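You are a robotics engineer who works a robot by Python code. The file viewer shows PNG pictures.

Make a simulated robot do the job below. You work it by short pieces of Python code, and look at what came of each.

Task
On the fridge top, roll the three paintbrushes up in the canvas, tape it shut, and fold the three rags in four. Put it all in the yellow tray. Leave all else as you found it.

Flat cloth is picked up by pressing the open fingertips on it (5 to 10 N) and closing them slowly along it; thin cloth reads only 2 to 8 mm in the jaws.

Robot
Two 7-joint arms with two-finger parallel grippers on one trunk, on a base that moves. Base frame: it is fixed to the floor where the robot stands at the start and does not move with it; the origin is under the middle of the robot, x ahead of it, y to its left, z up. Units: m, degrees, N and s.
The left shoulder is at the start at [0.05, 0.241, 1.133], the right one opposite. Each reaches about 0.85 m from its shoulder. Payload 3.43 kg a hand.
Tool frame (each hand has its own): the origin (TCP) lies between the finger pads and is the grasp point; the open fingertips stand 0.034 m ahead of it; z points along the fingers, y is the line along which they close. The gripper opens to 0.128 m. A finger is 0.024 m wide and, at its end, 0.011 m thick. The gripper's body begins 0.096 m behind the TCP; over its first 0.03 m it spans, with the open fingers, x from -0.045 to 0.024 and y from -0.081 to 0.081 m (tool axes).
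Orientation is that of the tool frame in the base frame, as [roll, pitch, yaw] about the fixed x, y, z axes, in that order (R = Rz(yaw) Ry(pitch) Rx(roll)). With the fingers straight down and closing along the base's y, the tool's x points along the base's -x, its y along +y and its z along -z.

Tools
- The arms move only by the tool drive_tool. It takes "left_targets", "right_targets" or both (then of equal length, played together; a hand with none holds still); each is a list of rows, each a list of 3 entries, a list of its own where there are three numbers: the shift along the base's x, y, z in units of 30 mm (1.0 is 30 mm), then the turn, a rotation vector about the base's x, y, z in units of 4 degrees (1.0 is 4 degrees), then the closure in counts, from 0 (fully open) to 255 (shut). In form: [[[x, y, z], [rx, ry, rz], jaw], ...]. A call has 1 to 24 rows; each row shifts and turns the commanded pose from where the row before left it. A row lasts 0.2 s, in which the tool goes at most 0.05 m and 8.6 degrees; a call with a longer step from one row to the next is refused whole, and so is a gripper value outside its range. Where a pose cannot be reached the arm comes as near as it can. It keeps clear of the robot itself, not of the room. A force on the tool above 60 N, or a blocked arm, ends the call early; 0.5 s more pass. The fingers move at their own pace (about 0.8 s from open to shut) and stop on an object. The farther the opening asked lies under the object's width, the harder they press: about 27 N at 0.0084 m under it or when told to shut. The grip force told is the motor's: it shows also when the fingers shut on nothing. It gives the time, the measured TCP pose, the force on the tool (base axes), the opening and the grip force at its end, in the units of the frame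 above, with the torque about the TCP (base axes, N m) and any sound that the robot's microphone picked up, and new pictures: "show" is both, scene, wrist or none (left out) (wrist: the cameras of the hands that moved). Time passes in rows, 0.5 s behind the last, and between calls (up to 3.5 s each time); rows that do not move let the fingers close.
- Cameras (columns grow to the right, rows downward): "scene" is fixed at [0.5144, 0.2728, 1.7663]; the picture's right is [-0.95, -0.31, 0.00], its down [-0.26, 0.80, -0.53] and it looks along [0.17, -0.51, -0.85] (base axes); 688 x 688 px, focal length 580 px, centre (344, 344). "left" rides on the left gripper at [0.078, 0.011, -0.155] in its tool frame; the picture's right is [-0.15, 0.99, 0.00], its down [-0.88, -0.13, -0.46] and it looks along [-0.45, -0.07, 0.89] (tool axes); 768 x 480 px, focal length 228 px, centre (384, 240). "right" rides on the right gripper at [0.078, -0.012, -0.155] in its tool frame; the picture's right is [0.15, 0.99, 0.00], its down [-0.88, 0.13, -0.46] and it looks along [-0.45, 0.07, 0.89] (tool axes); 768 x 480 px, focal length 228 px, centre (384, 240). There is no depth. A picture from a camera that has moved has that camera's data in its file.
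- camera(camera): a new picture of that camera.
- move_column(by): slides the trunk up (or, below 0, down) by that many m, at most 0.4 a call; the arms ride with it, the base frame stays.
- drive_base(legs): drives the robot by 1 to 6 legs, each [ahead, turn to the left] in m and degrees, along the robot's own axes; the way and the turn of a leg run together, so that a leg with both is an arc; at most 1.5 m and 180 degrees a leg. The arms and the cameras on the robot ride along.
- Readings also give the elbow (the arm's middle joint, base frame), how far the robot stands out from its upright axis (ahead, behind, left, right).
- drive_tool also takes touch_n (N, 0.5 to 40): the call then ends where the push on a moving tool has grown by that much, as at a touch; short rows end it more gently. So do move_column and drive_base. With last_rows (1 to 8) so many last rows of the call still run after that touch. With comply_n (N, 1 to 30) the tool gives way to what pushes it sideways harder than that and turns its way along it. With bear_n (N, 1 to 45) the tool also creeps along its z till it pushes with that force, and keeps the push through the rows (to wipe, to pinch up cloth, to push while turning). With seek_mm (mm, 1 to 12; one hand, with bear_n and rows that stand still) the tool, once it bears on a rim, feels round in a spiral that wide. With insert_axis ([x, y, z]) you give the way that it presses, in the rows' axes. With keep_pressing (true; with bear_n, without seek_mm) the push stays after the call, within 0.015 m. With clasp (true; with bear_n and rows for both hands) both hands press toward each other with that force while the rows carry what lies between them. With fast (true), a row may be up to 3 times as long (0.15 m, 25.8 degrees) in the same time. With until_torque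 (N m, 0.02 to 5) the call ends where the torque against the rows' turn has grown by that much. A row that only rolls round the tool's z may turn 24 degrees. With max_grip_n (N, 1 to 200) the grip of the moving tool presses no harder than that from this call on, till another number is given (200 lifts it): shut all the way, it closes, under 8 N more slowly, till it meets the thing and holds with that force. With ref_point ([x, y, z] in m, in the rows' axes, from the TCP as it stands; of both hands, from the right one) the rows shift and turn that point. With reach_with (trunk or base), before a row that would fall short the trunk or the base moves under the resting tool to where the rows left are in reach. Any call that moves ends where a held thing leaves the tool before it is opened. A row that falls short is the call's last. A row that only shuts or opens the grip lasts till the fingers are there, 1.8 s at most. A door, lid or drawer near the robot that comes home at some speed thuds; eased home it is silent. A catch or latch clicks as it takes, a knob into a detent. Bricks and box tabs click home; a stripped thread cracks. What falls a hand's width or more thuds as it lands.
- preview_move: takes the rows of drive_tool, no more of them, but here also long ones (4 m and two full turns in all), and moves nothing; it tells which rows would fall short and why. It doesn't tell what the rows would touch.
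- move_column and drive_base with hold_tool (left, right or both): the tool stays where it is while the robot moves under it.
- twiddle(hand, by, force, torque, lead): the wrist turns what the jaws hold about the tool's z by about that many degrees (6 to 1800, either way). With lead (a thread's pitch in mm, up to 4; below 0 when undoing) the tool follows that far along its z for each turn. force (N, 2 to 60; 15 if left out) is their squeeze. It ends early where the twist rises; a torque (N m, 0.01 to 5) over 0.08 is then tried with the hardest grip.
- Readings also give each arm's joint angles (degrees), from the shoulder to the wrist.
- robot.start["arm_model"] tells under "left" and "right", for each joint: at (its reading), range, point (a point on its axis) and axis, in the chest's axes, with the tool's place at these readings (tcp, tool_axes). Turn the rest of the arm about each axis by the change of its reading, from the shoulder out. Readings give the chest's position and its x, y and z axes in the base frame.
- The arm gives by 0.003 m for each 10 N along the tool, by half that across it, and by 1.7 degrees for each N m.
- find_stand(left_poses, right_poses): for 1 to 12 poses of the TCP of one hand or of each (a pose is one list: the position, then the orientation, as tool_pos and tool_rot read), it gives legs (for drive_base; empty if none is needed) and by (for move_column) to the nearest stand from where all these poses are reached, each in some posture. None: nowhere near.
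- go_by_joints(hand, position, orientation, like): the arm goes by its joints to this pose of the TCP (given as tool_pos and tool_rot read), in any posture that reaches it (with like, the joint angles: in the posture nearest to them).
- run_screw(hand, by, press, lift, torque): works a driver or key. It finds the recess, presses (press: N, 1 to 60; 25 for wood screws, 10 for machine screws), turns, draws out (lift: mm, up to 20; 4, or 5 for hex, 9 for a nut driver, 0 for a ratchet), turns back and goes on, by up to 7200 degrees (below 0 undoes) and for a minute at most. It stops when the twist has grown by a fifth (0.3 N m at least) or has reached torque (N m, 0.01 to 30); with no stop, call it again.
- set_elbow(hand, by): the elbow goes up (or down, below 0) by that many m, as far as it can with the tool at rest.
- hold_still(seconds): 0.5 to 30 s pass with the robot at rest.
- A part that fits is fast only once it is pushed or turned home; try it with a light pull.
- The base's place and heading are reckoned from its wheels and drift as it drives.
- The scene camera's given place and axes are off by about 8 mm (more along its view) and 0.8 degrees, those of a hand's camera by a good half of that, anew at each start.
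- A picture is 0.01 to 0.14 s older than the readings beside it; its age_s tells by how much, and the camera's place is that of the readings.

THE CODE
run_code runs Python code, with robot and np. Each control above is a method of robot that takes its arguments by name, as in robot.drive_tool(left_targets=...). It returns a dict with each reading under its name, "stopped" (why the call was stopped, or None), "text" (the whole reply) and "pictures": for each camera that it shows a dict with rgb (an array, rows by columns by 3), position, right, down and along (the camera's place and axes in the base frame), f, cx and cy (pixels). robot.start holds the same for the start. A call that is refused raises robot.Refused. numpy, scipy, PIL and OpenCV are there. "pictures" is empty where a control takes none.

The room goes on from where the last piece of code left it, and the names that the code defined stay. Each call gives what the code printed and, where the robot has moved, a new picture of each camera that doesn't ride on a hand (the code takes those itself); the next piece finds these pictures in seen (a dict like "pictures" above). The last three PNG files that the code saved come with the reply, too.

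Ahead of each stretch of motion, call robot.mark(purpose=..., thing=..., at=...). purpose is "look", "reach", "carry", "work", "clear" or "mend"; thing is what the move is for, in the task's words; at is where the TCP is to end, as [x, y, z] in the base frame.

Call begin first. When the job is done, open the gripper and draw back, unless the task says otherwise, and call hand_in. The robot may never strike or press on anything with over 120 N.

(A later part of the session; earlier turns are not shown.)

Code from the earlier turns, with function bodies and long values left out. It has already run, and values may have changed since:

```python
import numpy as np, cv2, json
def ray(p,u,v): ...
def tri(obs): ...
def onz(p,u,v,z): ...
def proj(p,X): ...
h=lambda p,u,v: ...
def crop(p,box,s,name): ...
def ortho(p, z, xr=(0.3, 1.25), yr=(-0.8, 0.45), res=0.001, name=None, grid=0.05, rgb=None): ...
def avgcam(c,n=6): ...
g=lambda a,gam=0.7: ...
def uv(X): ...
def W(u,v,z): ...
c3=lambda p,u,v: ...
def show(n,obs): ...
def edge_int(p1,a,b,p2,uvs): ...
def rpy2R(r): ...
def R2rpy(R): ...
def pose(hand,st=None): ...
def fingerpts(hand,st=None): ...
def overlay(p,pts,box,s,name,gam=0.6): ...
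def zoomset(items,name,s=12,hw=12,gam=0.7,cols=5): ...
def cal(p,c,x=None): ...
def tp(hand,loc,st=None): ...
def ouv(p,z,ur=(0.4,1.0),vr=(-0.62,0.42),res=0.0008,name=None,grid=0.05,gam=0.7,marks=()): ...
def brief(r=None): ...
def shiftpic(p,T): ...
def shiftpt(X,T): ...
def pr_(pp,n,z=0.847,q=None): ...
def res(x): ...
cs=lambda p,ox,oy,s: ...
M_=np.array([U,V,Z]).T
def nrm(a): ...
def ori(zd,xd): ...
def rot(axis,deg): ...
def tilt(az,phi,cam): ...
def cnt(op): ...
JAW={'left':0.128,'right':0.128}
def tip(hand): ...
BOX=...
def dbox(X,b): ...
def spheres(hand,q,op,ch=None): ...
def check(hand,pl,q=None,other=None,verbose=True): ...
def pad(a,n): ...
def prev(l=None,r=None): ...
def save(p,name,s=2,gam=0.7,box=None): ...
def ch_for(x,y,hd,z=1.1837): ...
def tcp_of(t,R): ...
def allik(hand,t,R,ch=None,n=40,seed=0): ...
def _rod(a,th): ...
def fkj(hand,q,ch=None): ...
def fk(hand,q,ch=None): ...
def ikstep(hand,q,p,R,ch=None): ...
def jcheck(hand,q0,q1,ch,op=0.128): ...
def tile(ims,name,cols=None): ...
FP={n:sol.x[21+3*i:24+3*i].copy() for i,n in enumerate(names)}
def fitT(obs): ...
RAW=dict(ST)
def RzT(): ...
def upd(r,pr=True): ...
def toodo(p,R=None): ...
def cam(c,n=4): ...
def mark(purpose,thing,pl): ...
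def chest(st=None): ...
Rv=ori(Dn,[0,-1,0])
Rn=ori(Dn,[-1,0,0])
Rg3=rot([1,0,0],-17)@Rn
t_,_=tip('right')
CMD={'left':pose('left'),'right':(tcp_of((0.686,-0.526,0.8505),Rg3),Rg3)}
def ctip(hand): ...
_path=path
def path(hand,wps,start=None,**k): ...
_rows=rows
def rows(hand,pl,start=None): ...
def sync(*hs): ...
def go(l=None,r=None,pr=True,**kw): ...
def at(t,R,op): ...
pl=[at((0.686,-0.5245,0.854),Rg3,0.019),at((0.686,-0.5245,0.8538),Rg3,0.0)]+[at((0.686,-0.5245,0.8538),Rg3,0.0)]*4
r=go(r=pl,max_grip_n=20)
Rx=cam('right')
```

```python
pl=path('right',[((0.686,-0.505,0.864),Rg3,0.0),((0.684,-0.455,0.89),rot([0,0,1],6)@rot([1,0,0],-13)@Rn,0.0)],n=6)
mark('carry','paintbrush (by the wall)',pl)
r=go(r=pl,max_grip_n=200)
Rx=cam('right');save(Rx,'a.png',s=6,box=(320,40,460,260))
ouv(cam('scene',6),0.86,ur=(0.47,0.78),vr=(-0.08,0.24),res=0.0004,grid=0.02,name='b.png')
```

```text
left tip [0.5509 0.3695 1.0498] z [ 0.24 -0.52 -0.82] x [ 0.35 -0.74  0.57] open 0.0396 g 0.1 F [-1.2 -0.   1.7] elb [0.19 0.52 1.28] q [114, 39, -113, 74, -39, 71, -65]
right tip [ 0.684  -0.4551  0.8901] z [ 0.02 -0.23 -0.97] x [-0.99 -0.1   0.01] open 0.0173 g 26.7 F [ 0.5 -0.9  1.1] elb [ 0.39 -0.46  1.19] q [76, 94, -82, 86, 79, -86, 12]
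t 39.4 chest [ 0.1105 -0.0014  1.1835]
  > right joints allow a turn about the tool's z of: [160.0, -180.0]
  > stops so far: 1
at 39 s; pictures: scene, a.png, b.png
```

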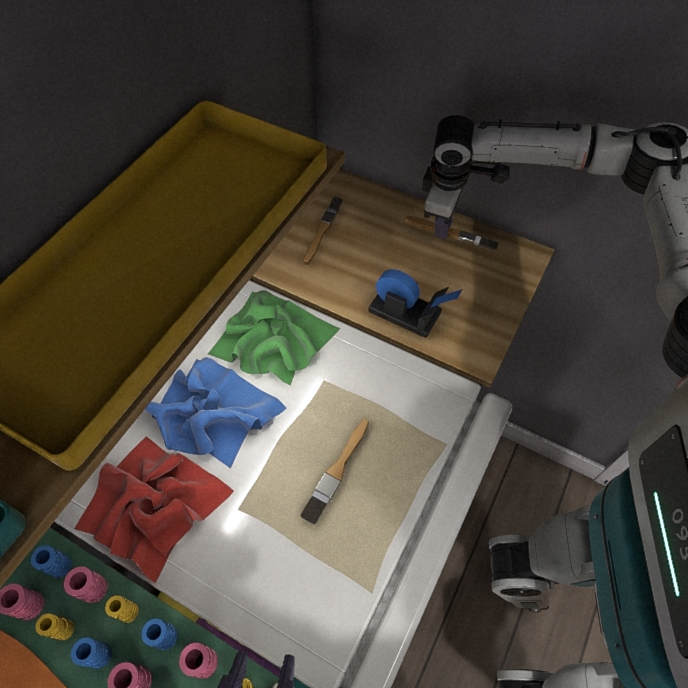

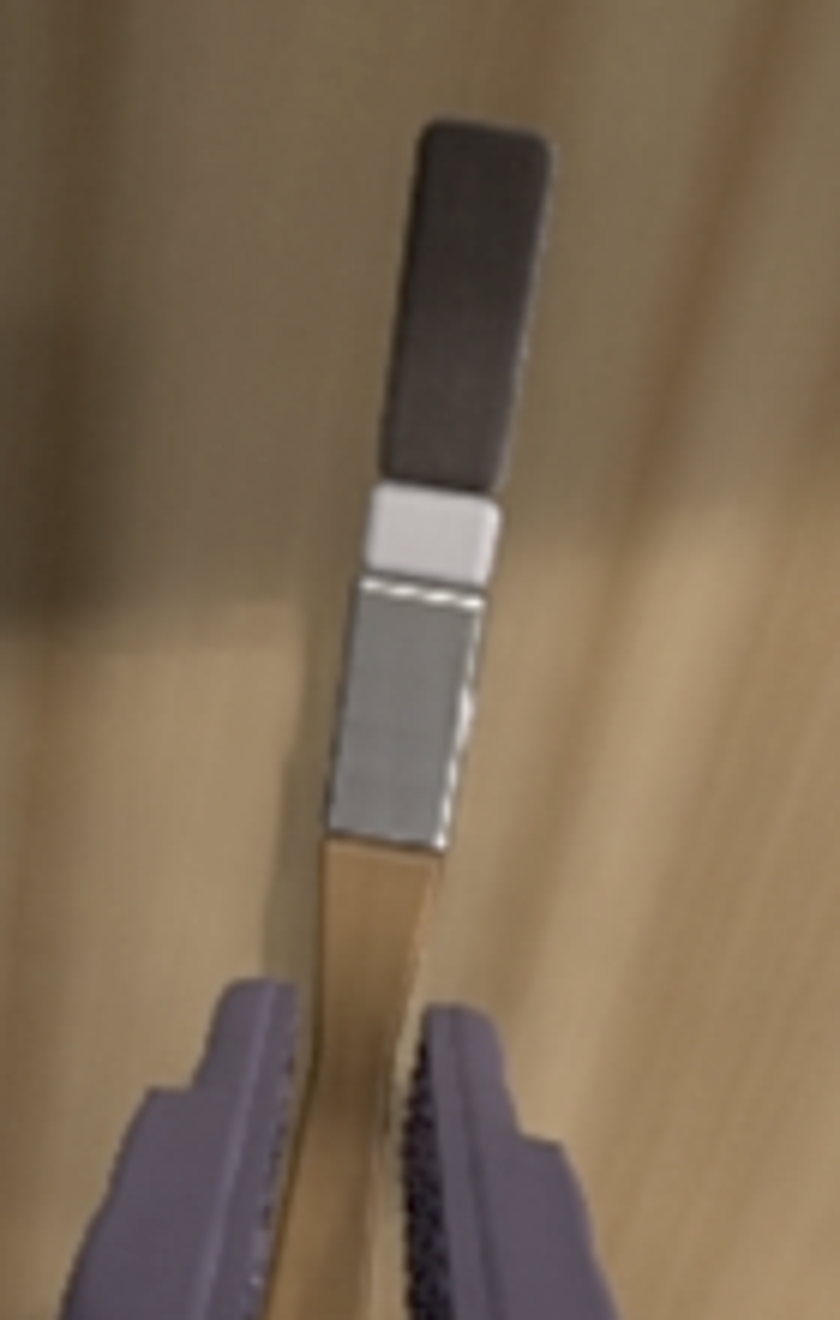

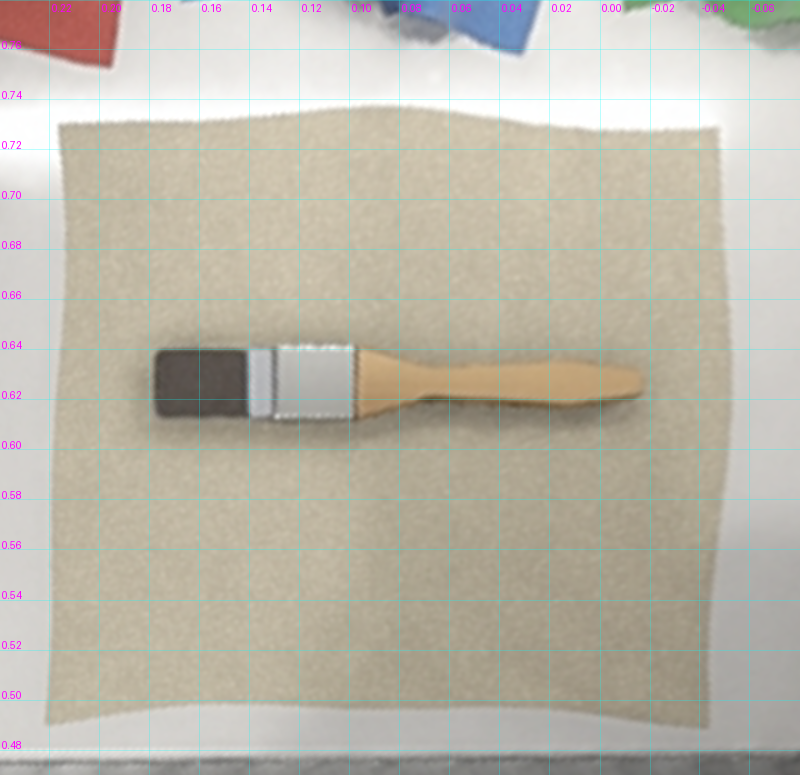

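```python
pl=path('right',[((0.68,-0.385,0.975),rot([0,0,1],25)@rot([1,0,0],-6)@Rn),((0.672,-0.25,0.995),rot([0,0,1],55)@Rn),((0.66,-0.07,0.975),rot([0,0,1],85)@Rn),((0.652,0.075,0.905),Rv),((0.6515,0.096,0.8645),Rv)],n=23)
check('right',pl);prev(r=pl)
mark('carry','paintbrush (by the wall)',pl)
r=go(r=pl)
Rx=cam('right');save(Rx,'a.png',s=4,box=(280,0,500,300));Lx=cam('left');save(Lx,'b.png',s=8,box=(330,40,460,160))
```

```text
right 23 rows err 0.0002 q_end [76, 31, -77, 83, 77, -94, -14] elb [ 0.56 -0.19  1.12] wrist [0.65 0.1  1.13]
   near: {'wall': (0.04, 'upper', 1)}
preview: every row is in reach
left tip [0.5508 0.3695 1.0499] z [ 0.24 -0.52 -0.82] x [ 0.35 -0.74  0.57] open 0.0396 g 0.1 F [-0.9  0.5  1.9] elb [0.19 0.52 1.28] q [114, 39, -113, 75, -39, 71, -65]
right tip [0.6518 0.0963 0.8643] z [ 0.  0. -1.] x [ 0. -1. -0.] open 0.0173 g 27.0 F [ 0.1 -0.4  1.3] elb [ 0.56 -0.19  1.14] q [79, 31, -83, 83, 81, -90, -13]
t 44.3 chest [ 0.1104 -0.0015  1.1841]
  > right joints allow a turn about the tool's z of: [190.0, -150.0]
  > stops so far: 1
at 44 s; pictures: scene, a.png, b.png
```

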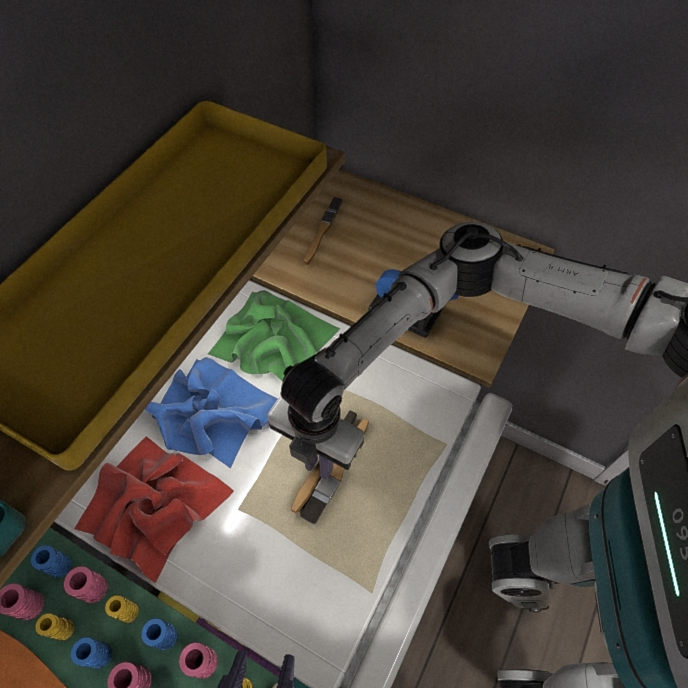

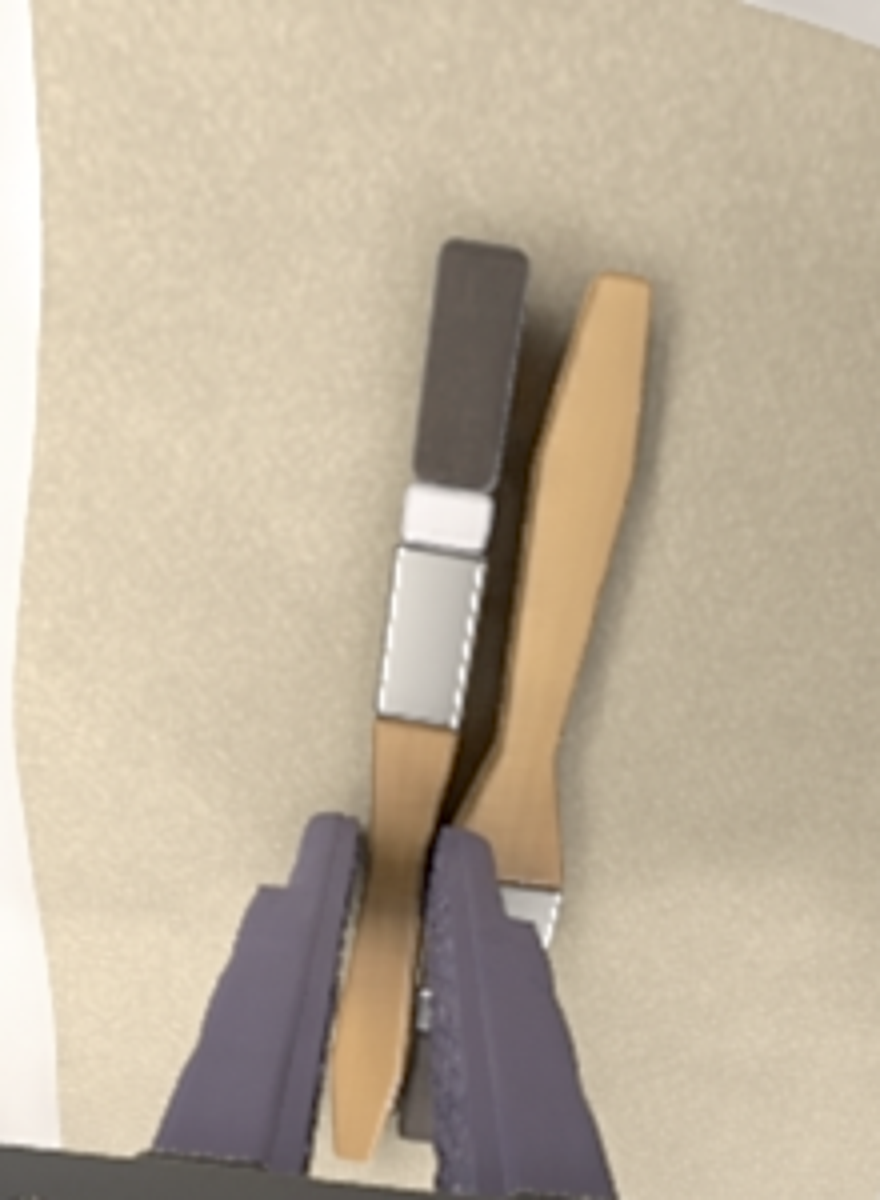

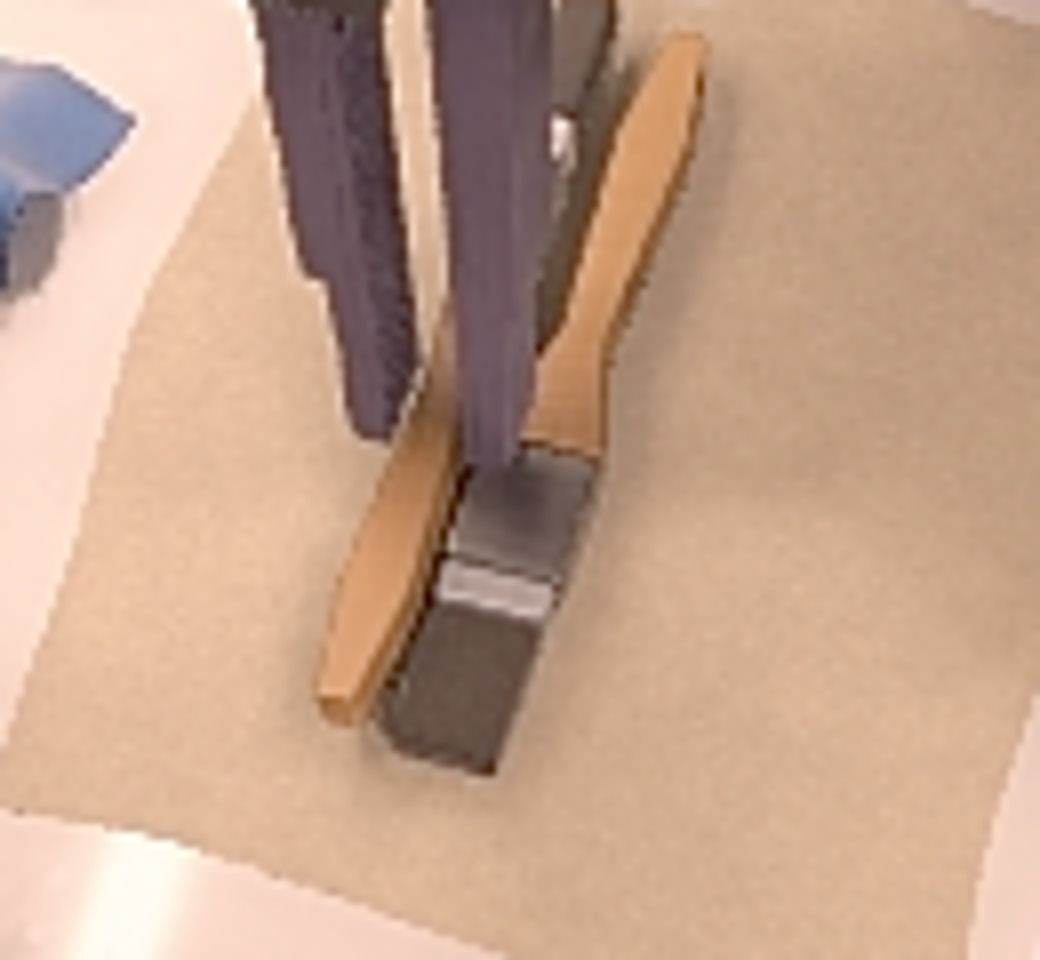

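```python
BOX['rags']=([0.755,-0.175,0.8],[1.0,0.37,0.892])
Rg1=tilt(125,38,1)
g1=(0.918,-0.366,0.8585)
p_rel=[at((0.6515,0.096,0.8645),Rv,0.034)]+path('right',[((0.652,0.085,0.90),Rv,0.04)],n=2,ease=False,start=((0.6515,0.096,0.8645),Rv,0.034))
wp=[((0.665,-0.02,0.96),tilt(95,12,1),0.055),((0.70,-0.22,0.99),tilt(108,30,1)),((0.775,-0.35,0.955),tilt(120,39,1)),((0.84,-0.365,0.885),tilt(125,40,1)),((0.905,-0.364,0.876),Rg1)]
p_re=path('right',wp,n=20,start=((0.652,0.085,0.90),Rv,0.04))
qs=check('right',p_rel+p_re);prev(r=p_rel+p_re)
p_dn=path('right',[(g1,Rg1)],n=3,start=(wp[-1][0],Rg1,0.055));qs=check('right',p_dn,q=qs[-1])
Rp1=tilt(90,38,1)
p_c=path('right',[((0.89,-0.37,0.873),Rg1),((0.83,-0.385,0.885),tilt(122,38,1)),((0.765,-0.375,0.965),tilt(115,38,1)),((0.71,-0.27,0.99),tilt(103,38,1)),((0.665,-0.08,0.975),tilt(92,38,1)),((0.635,0.055,0.915),Rp1),((0.633,0.075,0.878),Rp1)],n=24,start=(g1,Rg1,0.0))
qs=check('right',p_c,q=qs[-1])
def held(pl,pts,r=0.012):
    best={}
    for k,(p,R,j) in enumerate(pl):
        X=np.array([M_.T@(p+R@x) for x in pts])
        for n,b in BOX.items():
            d=dbox(X,b).min()-r
            if n not in best or d<best[n][0]:best[n]=(round(float(d),3),k)
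    print('   held:',{n:v for n,v in best.items() if v[0]<0.04})
ax=Rg1.T@M_@np.array([np.cos(np.radians(125)),np.sin(np.radians(125)),0])
held(p_c,[np.array([0,0,0.034])+ax*s for s in np.linspace(-0.1,0.105,9)])
```

```text
right 23 rows err 0.0001 q_end [84, 56, -100, 53, 57, -71, -91] elb [ 0.53 -0.32  1.16] wrist [ 0.81 -0.23  1.09]
   near: {'shelf': (0.006, 'wrist', 22), 'traywall': (0.021, 'wrist', 22), 'disp': (0.027, 'body', 19)}
preview: every row is in reach
right 3 rows err 0.0002 q_end [81, 52, -100, 45, 58, -67, -94] elb [ 0.54 -0.3   1.15] wrist [ 0.82 -0.23  1.07]
   near: {'shelf': (0.012, 'wrist', 0), 'traywall': (0.027, 'wrist', 0)}
right 24 rows err 0.0002 q_end [86, 1, -105, 50, 86, -113, -17] elb [ 0.53 -0.03  1.16] wrist [0.63 0.24 1.09]
   near: {'shelf': (0.009, 'wrist', 1), 'traywall': (0.026, 'wrist', 1), 'disp': (0.03, 'body', 3)}
   held: {'fridge': (0.02, 23), 'side': (0.009, 0), 'disp': (-0.016, 5), 'tape': (0.019, 15)}
at 44 s; pictures: scene
```

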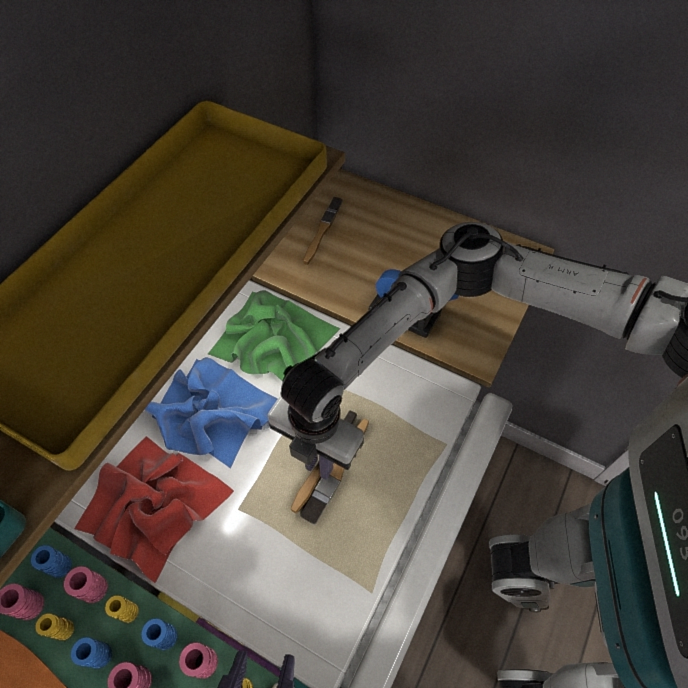

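```python
Rg1=tilt(123,43,1);Rp1=tilt(90,43,1)
g1=(0.918,-0.366,0.859)
wp=[((0.66,-0.03,0.965),tilt(95,14,1),0.055),((0.69,-0.24,0.992),tilt(106,31,1)),((0.76,-0.385,0.955),tilt(118,41,1)),((0.835,-0.385,0.89),tilt(123,44,1)),((0.905,-0.366,0.878),Rg1)]
p_re=path('right',wp,n=21,start=((0.652,0.085,0.90),Rv,0.04))
qs=check('right',p_rel+p_re)
p_dn=path('right',[(g1,Rg1)],n=3,start=(wp[-1][0],Rg1,0.055));qs=check('right',p_dn,q=qs[-1])
wc=[((0.875,-0.405,0.875),Rg1),((0.80,-0.43,0.925),tilt(119,43,1)),((0.735,-0.385,0.985),tilt(112,43,1)),((0.69,-0.25,0.995),tilt(101,43,1)),((0.66,-0.08,0.975),tilt(92,43,1)),((0.635,0.055,0.915),Rp1),((0.633,0.075,0.880),Rp1)]
p_c=path('right',wc,n=24,start=(g1,Rg1,0.0))
qs=check('right',p_c,q=qs[-1])
ax=Rg1.T@M_@np.array([np.cos(np.radians(123)),np.sin(np.radians(123)),0])
held(p_c,[np.array([0,0,0.034])+ax*s for s in np.linspace(-0.1,0.105,9)])
mark('clear','paintbrush (by the wall)',p_rel);r=go(r=p_rel,pr=False)
mark('reach','paintbrush (far)',p_re);r=go(r=p_re)
Rx=cam('right');save(Rx,'a.png');Sx=cam('scene',6)
tile([ouv(Rx,0.860,ur=(0.84,1.0),vr=(-0.48,-0.24),res=0.0003,grid=0.01,gam=0.6),ouv(Sx,0.86,ur=(0.56,0.72),vr=(-0.04,0.20),res=0.0003,grid=0.01)],'b.png')
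```

```text
right 24 rows err 0.0001 q_end [84, 55, -103, 55, 53, -72, -84] elb [ 0.54 -0.31  1.16] wrist [ 0.8  -0.21  1.08]
   near: {'shelf': (0.02, 'wrist', 23), 'traywall': (0.035, 'wrist', 23), 'disp': (0.022, 'body', 20)}
right 3 rows err 0.0002 q_end [81, 51, -103, 47, 54, -68, -86] elb [ 0.54 -0.29  1.15] wrist [ 0.82 -0.21  1.06]
   near: {'shelf': (0.026, 'wrist', 0), 'traywall': (0.041, 'wrist', 0), 'side': (0.049, 'fing', 2), 'disp': (0.048, 'body', 1)}
right 24 rows err 0.0002 q_end [87, -5, -113, 40, 90, -114, -21] elb [ 0.51 -0.    1.16] wrist [0.63 0.26 1.08]
   near: {'shelf': (0.023, 'wrist', 3), 'traywall': (0.048, 'wrist', 2), 'disp': (0.035, 'body', 3)}
   held: {'wall': (0.029, 4), 'fridge': (0.022, 23), 'side': (0.006, 0), 'disp': (0.014, 6), 'tape': (0.018, 15)}
left tip [0.5508 0.3695 1.0499] z [ 0.24 -0.52 -0.82] x [ 0.35 -0.74  0.57] open 0.0396 g 0.1 F [-0.1  0.3  1.1] elb [0.19 0.52 1.28] q [114, 39, -114, 74, -38, 71, -65]
right tip [ 0.9053 -0.3655  0.8779] z [ 0.37 -0.58 -0.73] x [ 0.4  -0.61  0.68] open 0.0556 g 0.1 F [ 0.3 -2.   0.7] elb [ 0.54 -0.31  1.18] q [91, 53, -117, 55, 60, -69, -82]
t 50.3 chest [ 0.1104 -0.0014  1.183 ]
  > right joints allow a turn about the tool's z of: [260.0, -90.0]
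  > stops so far: 1
at 50 s; pictures: scene, a.png, b.png
```

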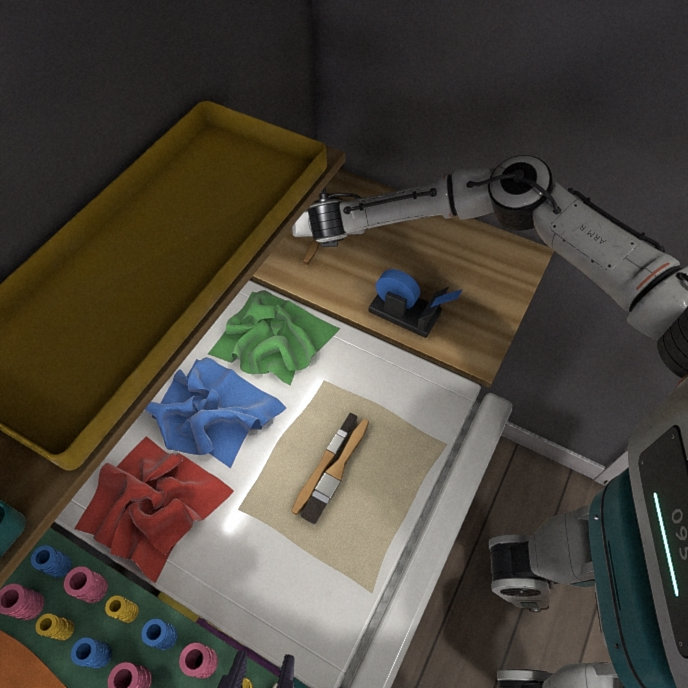

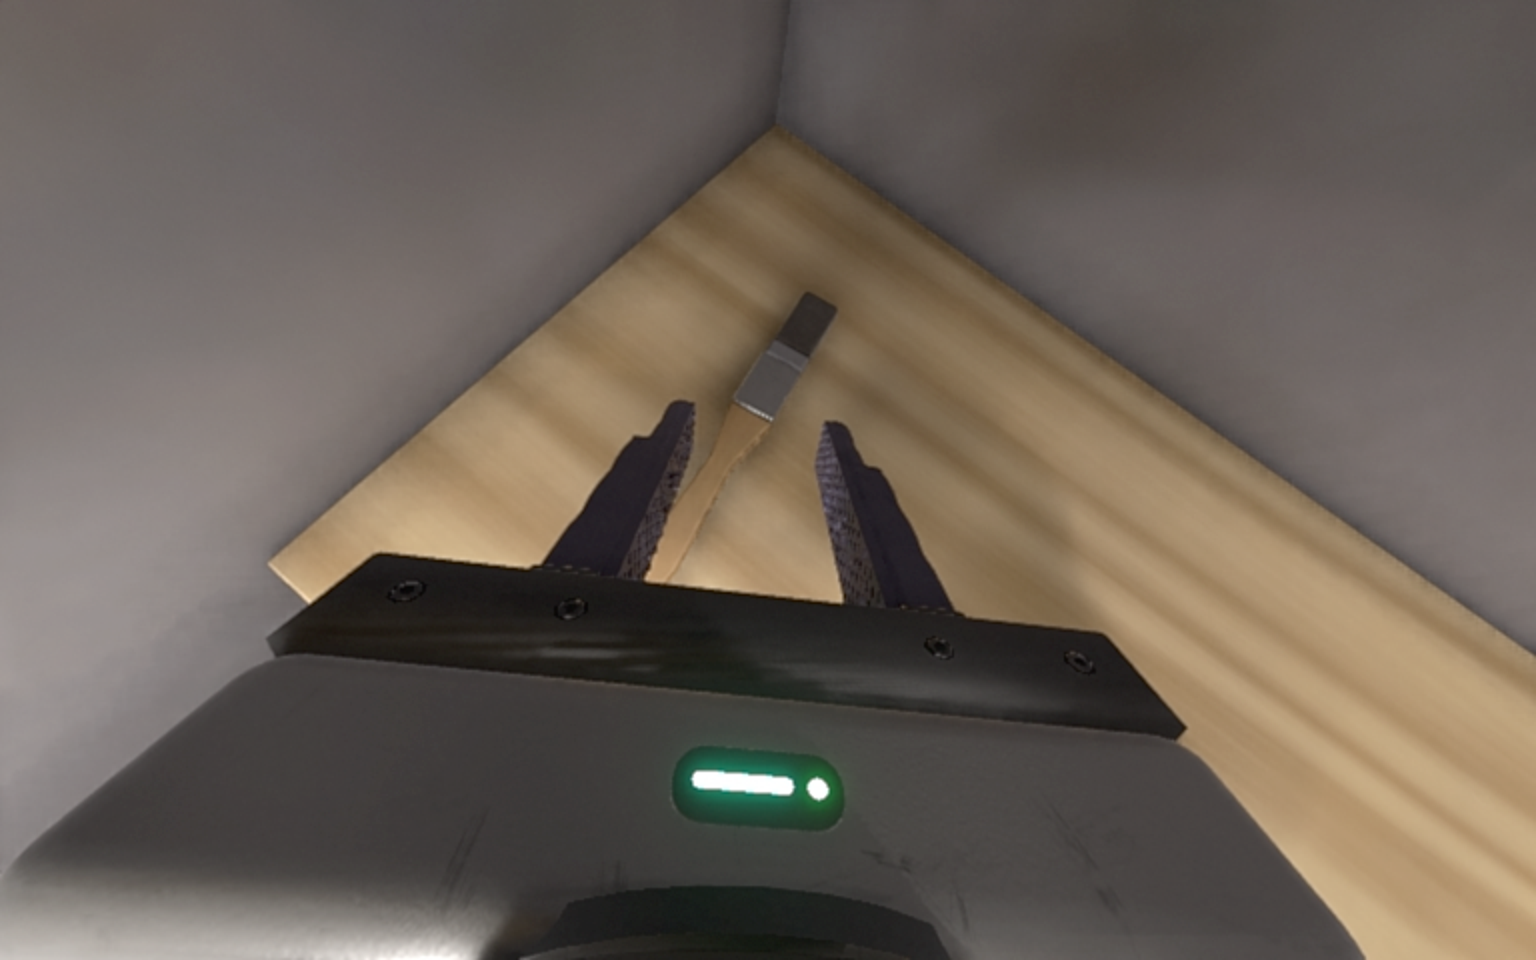

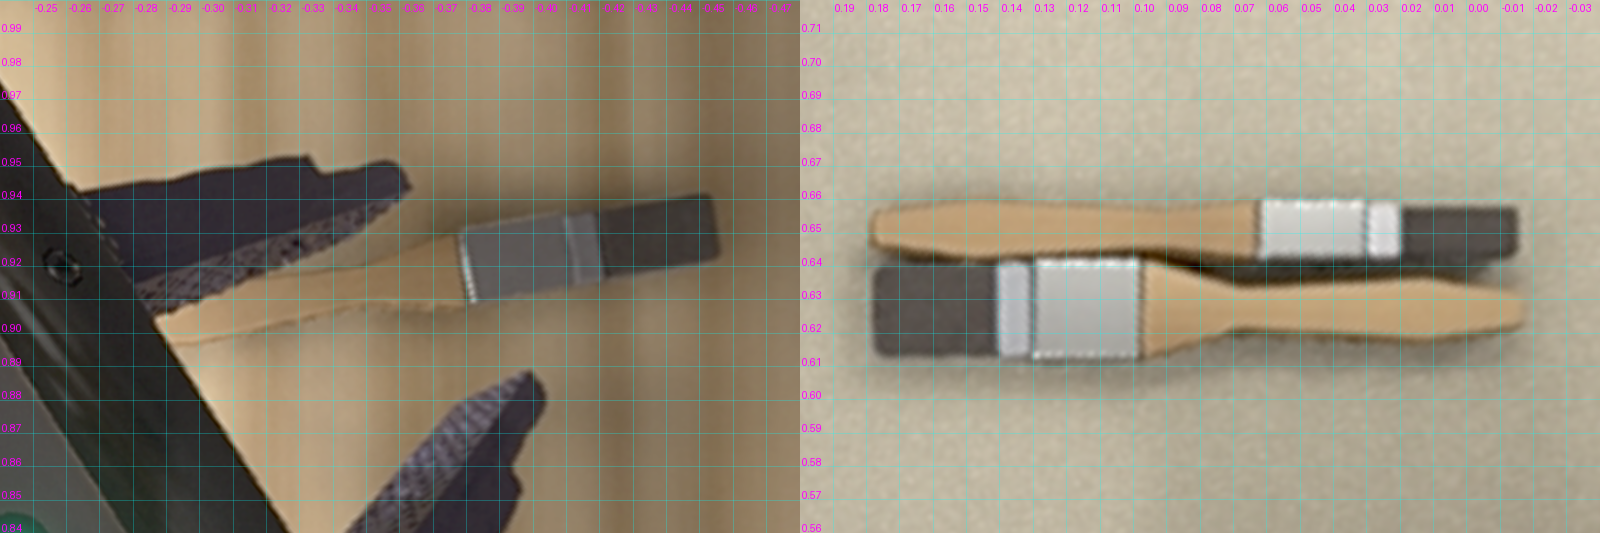

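```python
g1=(0.9195,-0.366,0.859)
pl=path('right',[(g1,Rg1,0.05)],n=4)
pl+=[at(g1,Rg1,o_) for o_ in(0.042,0.034,0.027,0.021,0.0,0.0)]
mark('reach','paintbrush (far)',pl);r=go(r=pl)
Rx=cam('right');save(Rx,'a.png',s=4,box=(280,80,500,300))
```

```text
left tip [0.5508 0.3695 1.0498] z [ 0.24 -0.52 -0.82] x [ 0.35 -0.74  0.57] open 0.0396 g 0.0 F [ 0.3 -0.   1.1] elb [0.19 0.52 1.28] q [114, 39, -114, 74, -38, 71, -65]
right tip [ 0.9203 -0.3656  0.8589] z [ 0.37 -0.58 -0.73] x [ 0.4  -0.61  0.68] open 0.0193 g 26.9 F [-1.4  0.4  0.3] elb [ 0.55 -0.28  1.16] q [86, 48, -116, 45, 62, -65, -84]
t 53.8 chest [ 0.1104 -0.0014  1.183 ]
  > right joints allow a turn about the tool's z of: [260.0, -90.0]
  > stops so far: 1
at 54 s; pictures: scene, a.png
```

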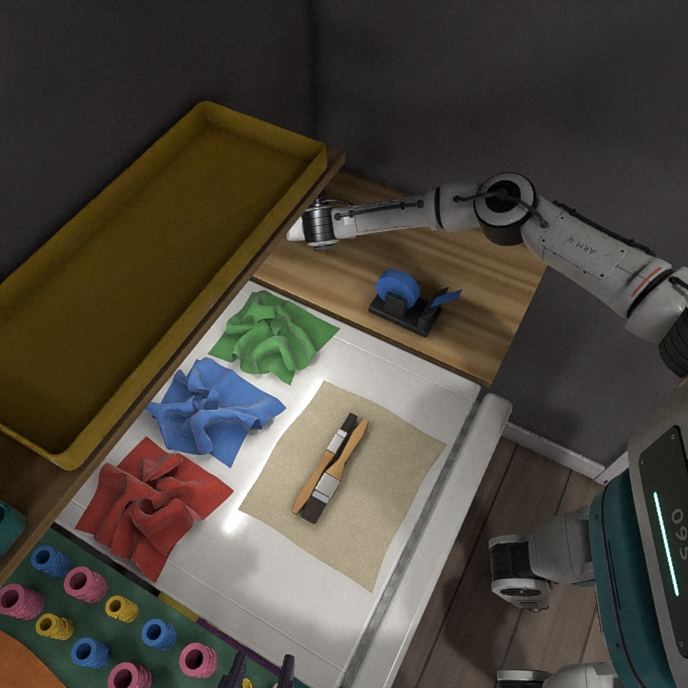

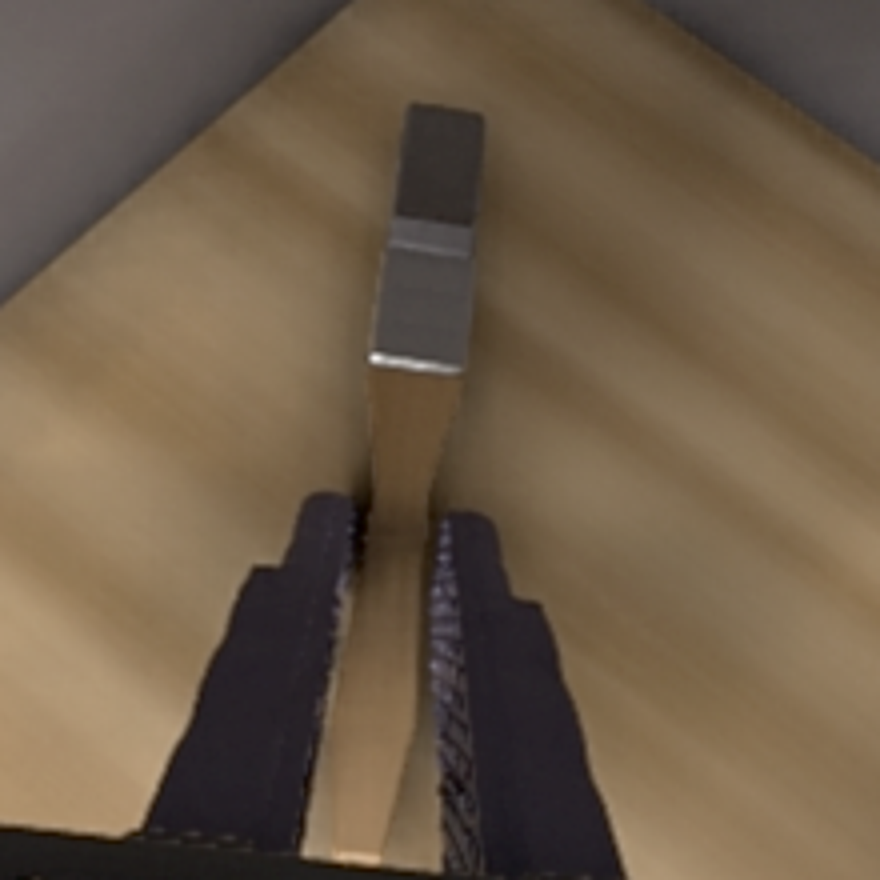

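```python
p,R=pose('right')
e1=R.T@(onz(Rx,280+447/4,80+108/4,0.858)-p);e2=R.T@(onz(Rx,280+357/4,80+855/4,0.860)-p)
print(e1,e2,np.linalg.norm(e1-e2))
cen=(e1+e2)/2;dirb=M_.T@Rp1@(e2-e1);print(dirb, np.degrees(np.arctan2(dirb[0],dirb[1])))
Rp1b=rot([0,0,1],np.degrees(np.arctan2(dirb[0],dirb[1])))@Rp1
offs=M_.T@Rp1b@(cen-[0,0,0.034]);print(offs)
tu,tv=0.638-offs[0],0.081-offs[1]
wc=[((0.875,-0.405,0.875),Rg1),((0.80,-0.43,0.927),tilt(119,43,1)),((0.735,-0.39,0.988),tilt(112,43,1)),((0.69,-0.25,0.997),tilt(101,43,1)),((0.66,-0.08,0.977),tilt(92,43,1)),((tu+0.002,tv-0.02,0.915),Rp1b),((tu,tv,0.881),Rp1b)]
p_c=path('right',wc,n=24);check('right',p_c);prev(r=p_c)
mark('carry','paintbrush (far)',p_c);r=go(r=p_c)
Rx=cam('right');save(Rx,'a.png',s=4,box=(280,80,500,300))
```

```text
[ 0.09006136 -0.00176887  0.11946796] [-0.04772601 -0.00184438 -0.0122125 ] 0.19059146974463922
[7.55128848e-05 1.90577160e-01 2.33422995e-03] 0.022702454826788995
[ 1.81806084e-03 -2.88664217e-02  8.15050433e-05]
right 24 rows err 0.0024 q_end [81, -22, -116, 9, 86, -114, -37] elb [0.45 0.06 1.13] wrist [0.63 0.29 1.08]
   near: {'shelf': (0.023, 'wrist', 3), 'traywall': (0.048, 'wrist', 2), 'disp': (0.036, 'body', 3)}
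preview: right hand would fall short: row 24 (row 24: the arm would meet the robot's body; short by 0.013 m and 0.0 degrees; no clear posture reaches the last pose from here; it does with the base 0.1 m ahead and 0.0 to the left; it does with the tool turned by [9.0, -10.0, 7.0] degrees about the base axes; with reach_with the robot looks for a place from which the rows are in reach)
left tip [0.5509 0.3695 1.0498] z [ 0.24 -0.52 -0.82] x [ 0.35 -0.74  0.57] open 0.0396 g 0.0 F [-1.8  0.8  2.6] elb [0.19 0.52 1.28] q [114, 39, -114, 74, -38, 71, -65]
right tip [0.6378 0.1046 0.8931] z [ 0.   -0.68 -0.73] x [-0.   -0.73  0.68] open 0.0193 g 26.6 F [0.4 1.  0.1] elb [0.47 0.05 1.15] q [85, -18, -119, 17, 91, -114, -34]
t 59.1 chest [ 0.1104 -0.0014  1.1831]
  > right hand out of reach, approached as far as the arm can: row 24 (row 24: the arm would meet the robot's body; short by 0.013 m and 0.0 degrees)
  > right joints allow a turn about the tool's z of: [0.0, -140.0]
  > stops so far: 1
at 59 s; pictures: scene, a.png
```

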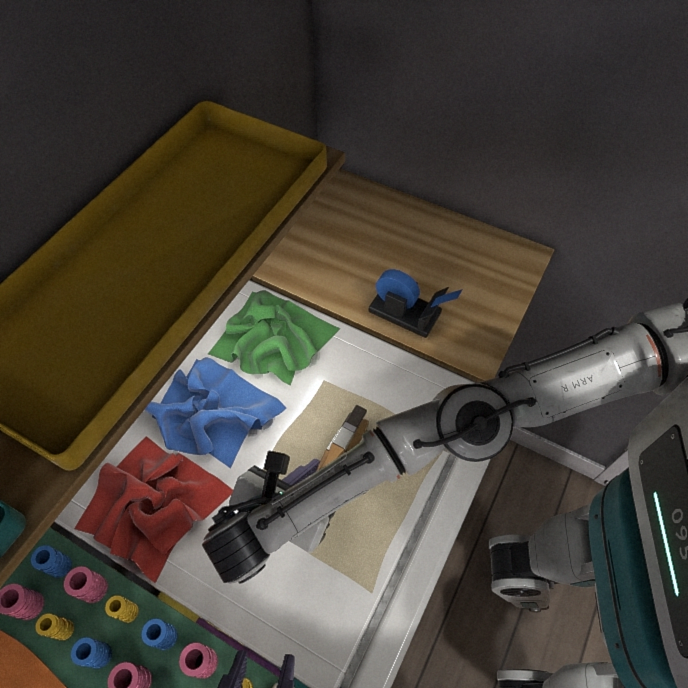

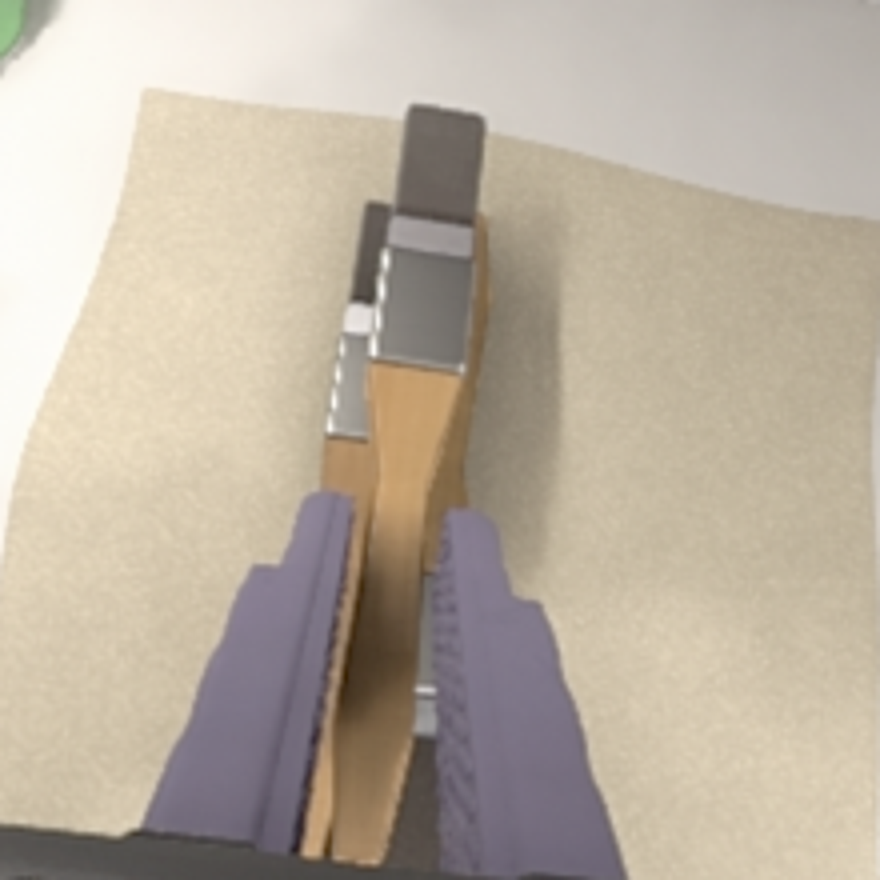

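```python
print(robot.preview_move(right_targets=[[[0,0,0],[0,0,0],255]])['text'])
print(ctip('right')[0],tip('right')[0])
old=CMD['right'];sync('right')
Rp2=tilt(90,40.5,1)
pl=path('right',[((0.6375,0.106,0.875),Rp2,0.0)],n=5);check('right',pl);prev(r=pl)
```

```text
every row is in reach
[0.63618194 0.10986642 0.881     ] [0.63779029 0.10460367 0.89311522]
right 5 rows err 0.0002 q_end [85, -14, -116, 24, 92, -112, -29] elb [0.48 0.03 1.15] wrist [0.64 0.28 1.08]
   near: {}
preview: every row is in reach
at 59 s; pictures: scene
```

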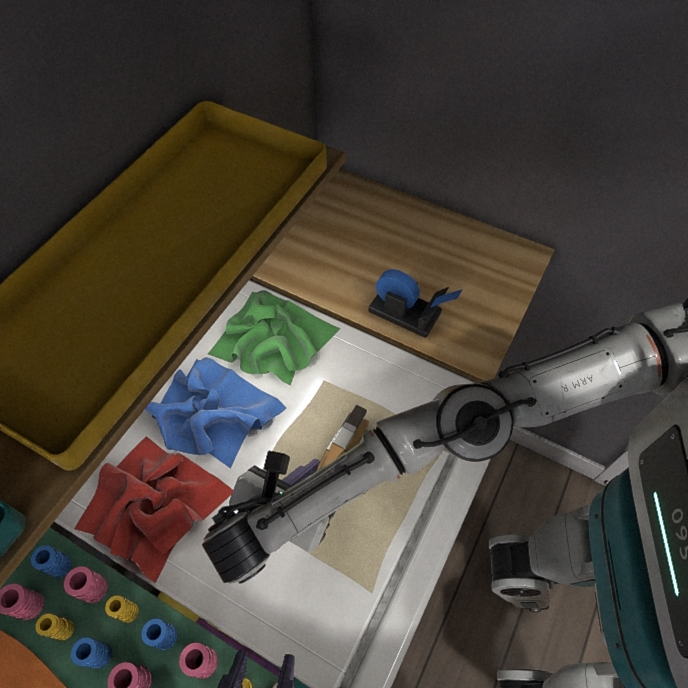

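```python
_go=go
def go(l=None,r=None,pr=True,force=False,**kw):
    n=max(len(l or []),len(r or []));k={}
    if l:k['left_targets']=rows('left',pad(l,n))[:24]
    if r:k['right_targets']=rows('right',pad(r,n))[:24]
    t=robot.preview_move(**k)['text']
    if not t.startswith('every row is in reach'):
        print('PREVIEW:',t)
        if not force: raise RuntimeError('would fall short')
    res_=_go(l=l,r=r,pr=pr,**kw)
    for h_ in('left','right'):
        if h_+' hand out of reach' in res_['text']: sync(h_)
    return res_
mark('carry','paintbrush (far)',pl);r=go(r=pl)
t_,R__=ctip('right')
pl=[at(t_,R__,0.027)]+path('right',[((0.6375,0.108,0.91),tilt(90,36,1),0.03),((0.60,0.07,0.97),tilt(95,18,1),0.03),((0.58,0.03,0.985),tilt(105,3,1),0.03)],n=9,start=(t_,R__,0.027))
check('right',pl)
mark('clear','paintbrush (far)',pl);r=go(r=pl)
Lx=cam('left');save(Lx,'a.png',s=6,box=(300,20,500,200))
```

```text
left tip [0.5507 0.3697 1.0498] z [ 0.24 -0.52 -0.82] x [ 0.35 -0.74  0.57] open 0.0396 g 0.2 F [-0.7 -0.3  1.5] elb [0.19 0.52 1.28] q [114, 39, -114, 74, -38, 71, -65]
right tip [0.637  0.1057 0.8751] z [-0.   -0.65 -0.76] x [ 0.   -0.76  0.65] open 0.0193 g 27.5 F [1.5 2.2 2.4] elb [0.48 0.03 1.15] q [85, -14, -116, 24, 92, -112, -30]
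t 60.4 chest [ 0.1103 -0.0012  1.1831]
  > right joints allow a turn about the tool's z of: [200.0, -140.0]
  > stops so far: 1
right 10 rows err 0.0001 q_end [102, 43, -92, 107, 100, -96, -16] elb [ 0.55 -0.26  1.23] wrist [0.58 0.04 1.25]
   near: {}
left tip [0.551  0.3694 1.0497] z [ 0.24 -0.52 -0.82] x [ 0.35 -0.74  0.57] open 0.0396 g 0.1 F [-0.8 -0.3  2.1] elb [0.19 0.52 1.28] q [114, 39, -114, 75, -38, 70, -65]
right tip [0.5799 0.0298 0.9853] z [ 0.01 -0.05 -1.  ] x [ 0.26 -0.96  0.05] open 0.0303 g 0.1 F [1.4 1.2 1.5] elb [ 0.55 -0.26  1.26] q [109, 43, -101, 107, 104, -91, -17]
t 63.1 chest [ 0.1105 -0.0015  1.1842]
  > right joints allow a turn about the tool's z of: [190.0, -150.0]
  > stops so far: 1
at 63 s; pictures: scene, a.png
```

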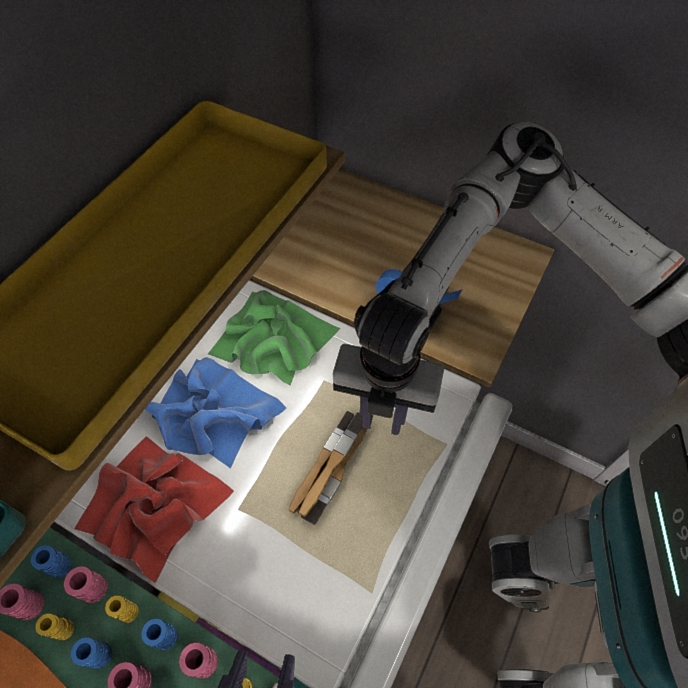

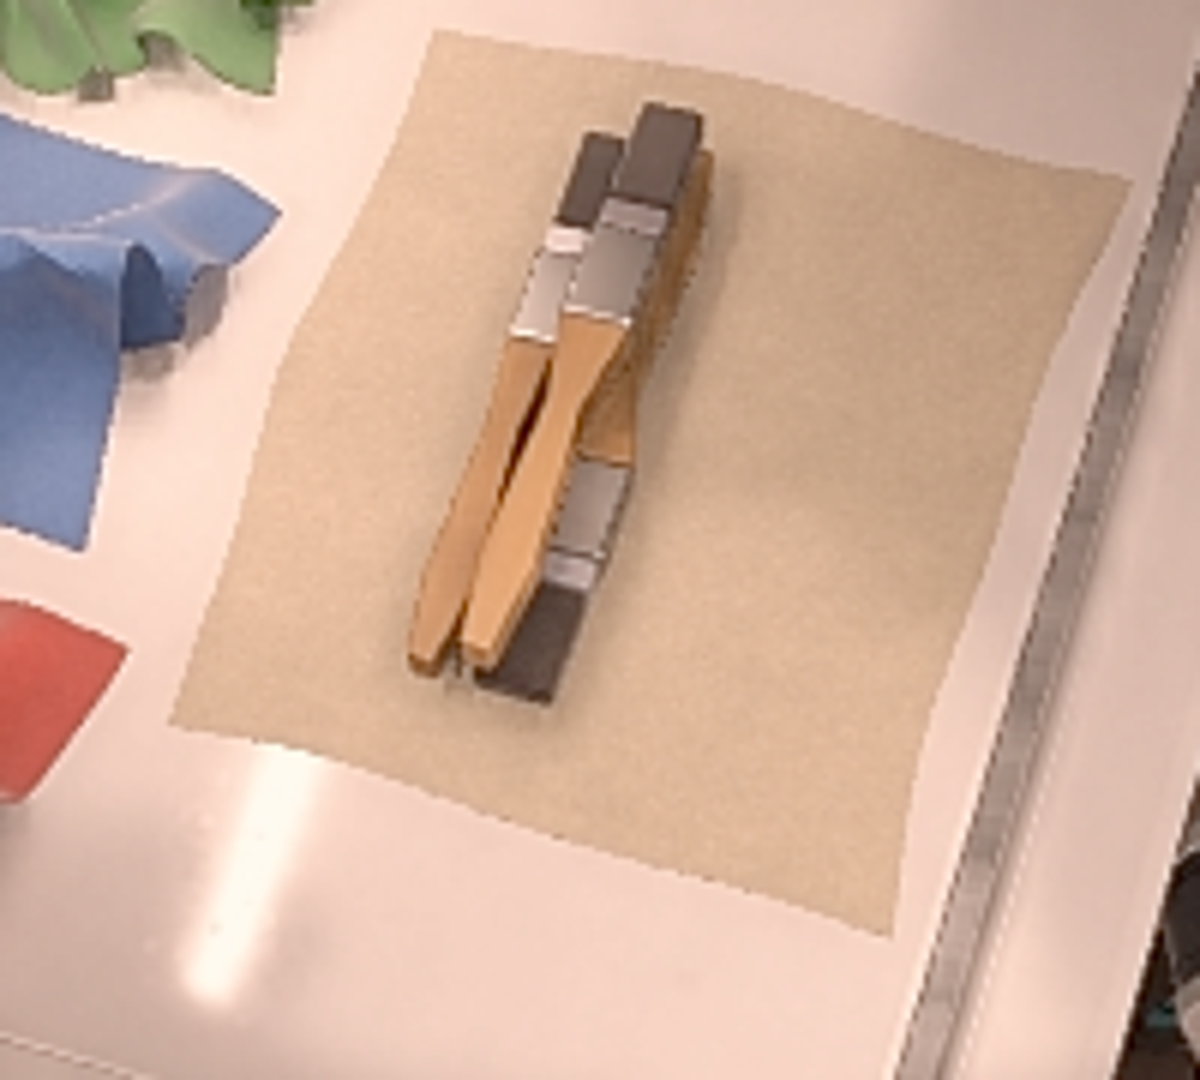

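```python
robot.mark(purpose='reach',thing='canvas',at=[0.68,0.06,1.08])
r=upd(robot.drive_base(legs=[[0.008,-22]]))
sync()
print(RAW['robot x, y, heading'],RAW['stands out'])
L4=cam('left',5);R4=cam('right',5)
use=['cNR','cNL','cFR','cFL','gNR','gNL','wNR','wNL','rNR','bNL']
zoomset([(pp,*proj(pp,FP[n]),n) for pp in(L4,R4) for n in use],'a.png',s=12,hw=10,cols=5)
```

```text
left tip [0.6577 0.1806 1.0502] z [ 0.03 -0.57 -0.82] x [ 0.05 -0.82  0.57] open 0.0396 g 0.1 F [-0.3 -0.3  1.5] elb [0.38 0.46 1.28] q [114, 39, -114, 74, -38, 70, -65]
right tip [ 0.5566 -0.1447  0.9856] z [-0.01 -0.05 -1.  ] x [-0.12 -0.99  0.05] open 0.0303 g 0.1 F [ 0.4 -0.9 -0.2] elb [ 0.42 -0.4   1.26] q [109, 42, -101, 107, 104, -91, -17]
t 64.7 chest [ 1.1820e-01 -2.0000e-04  1.1842e+00]
  > stops so far: 1
[0.1207, -0.0011, -7.0] [0.62, 0.28, 0.49, 0.5]
at 65 s; pictures: scene, a.png
```

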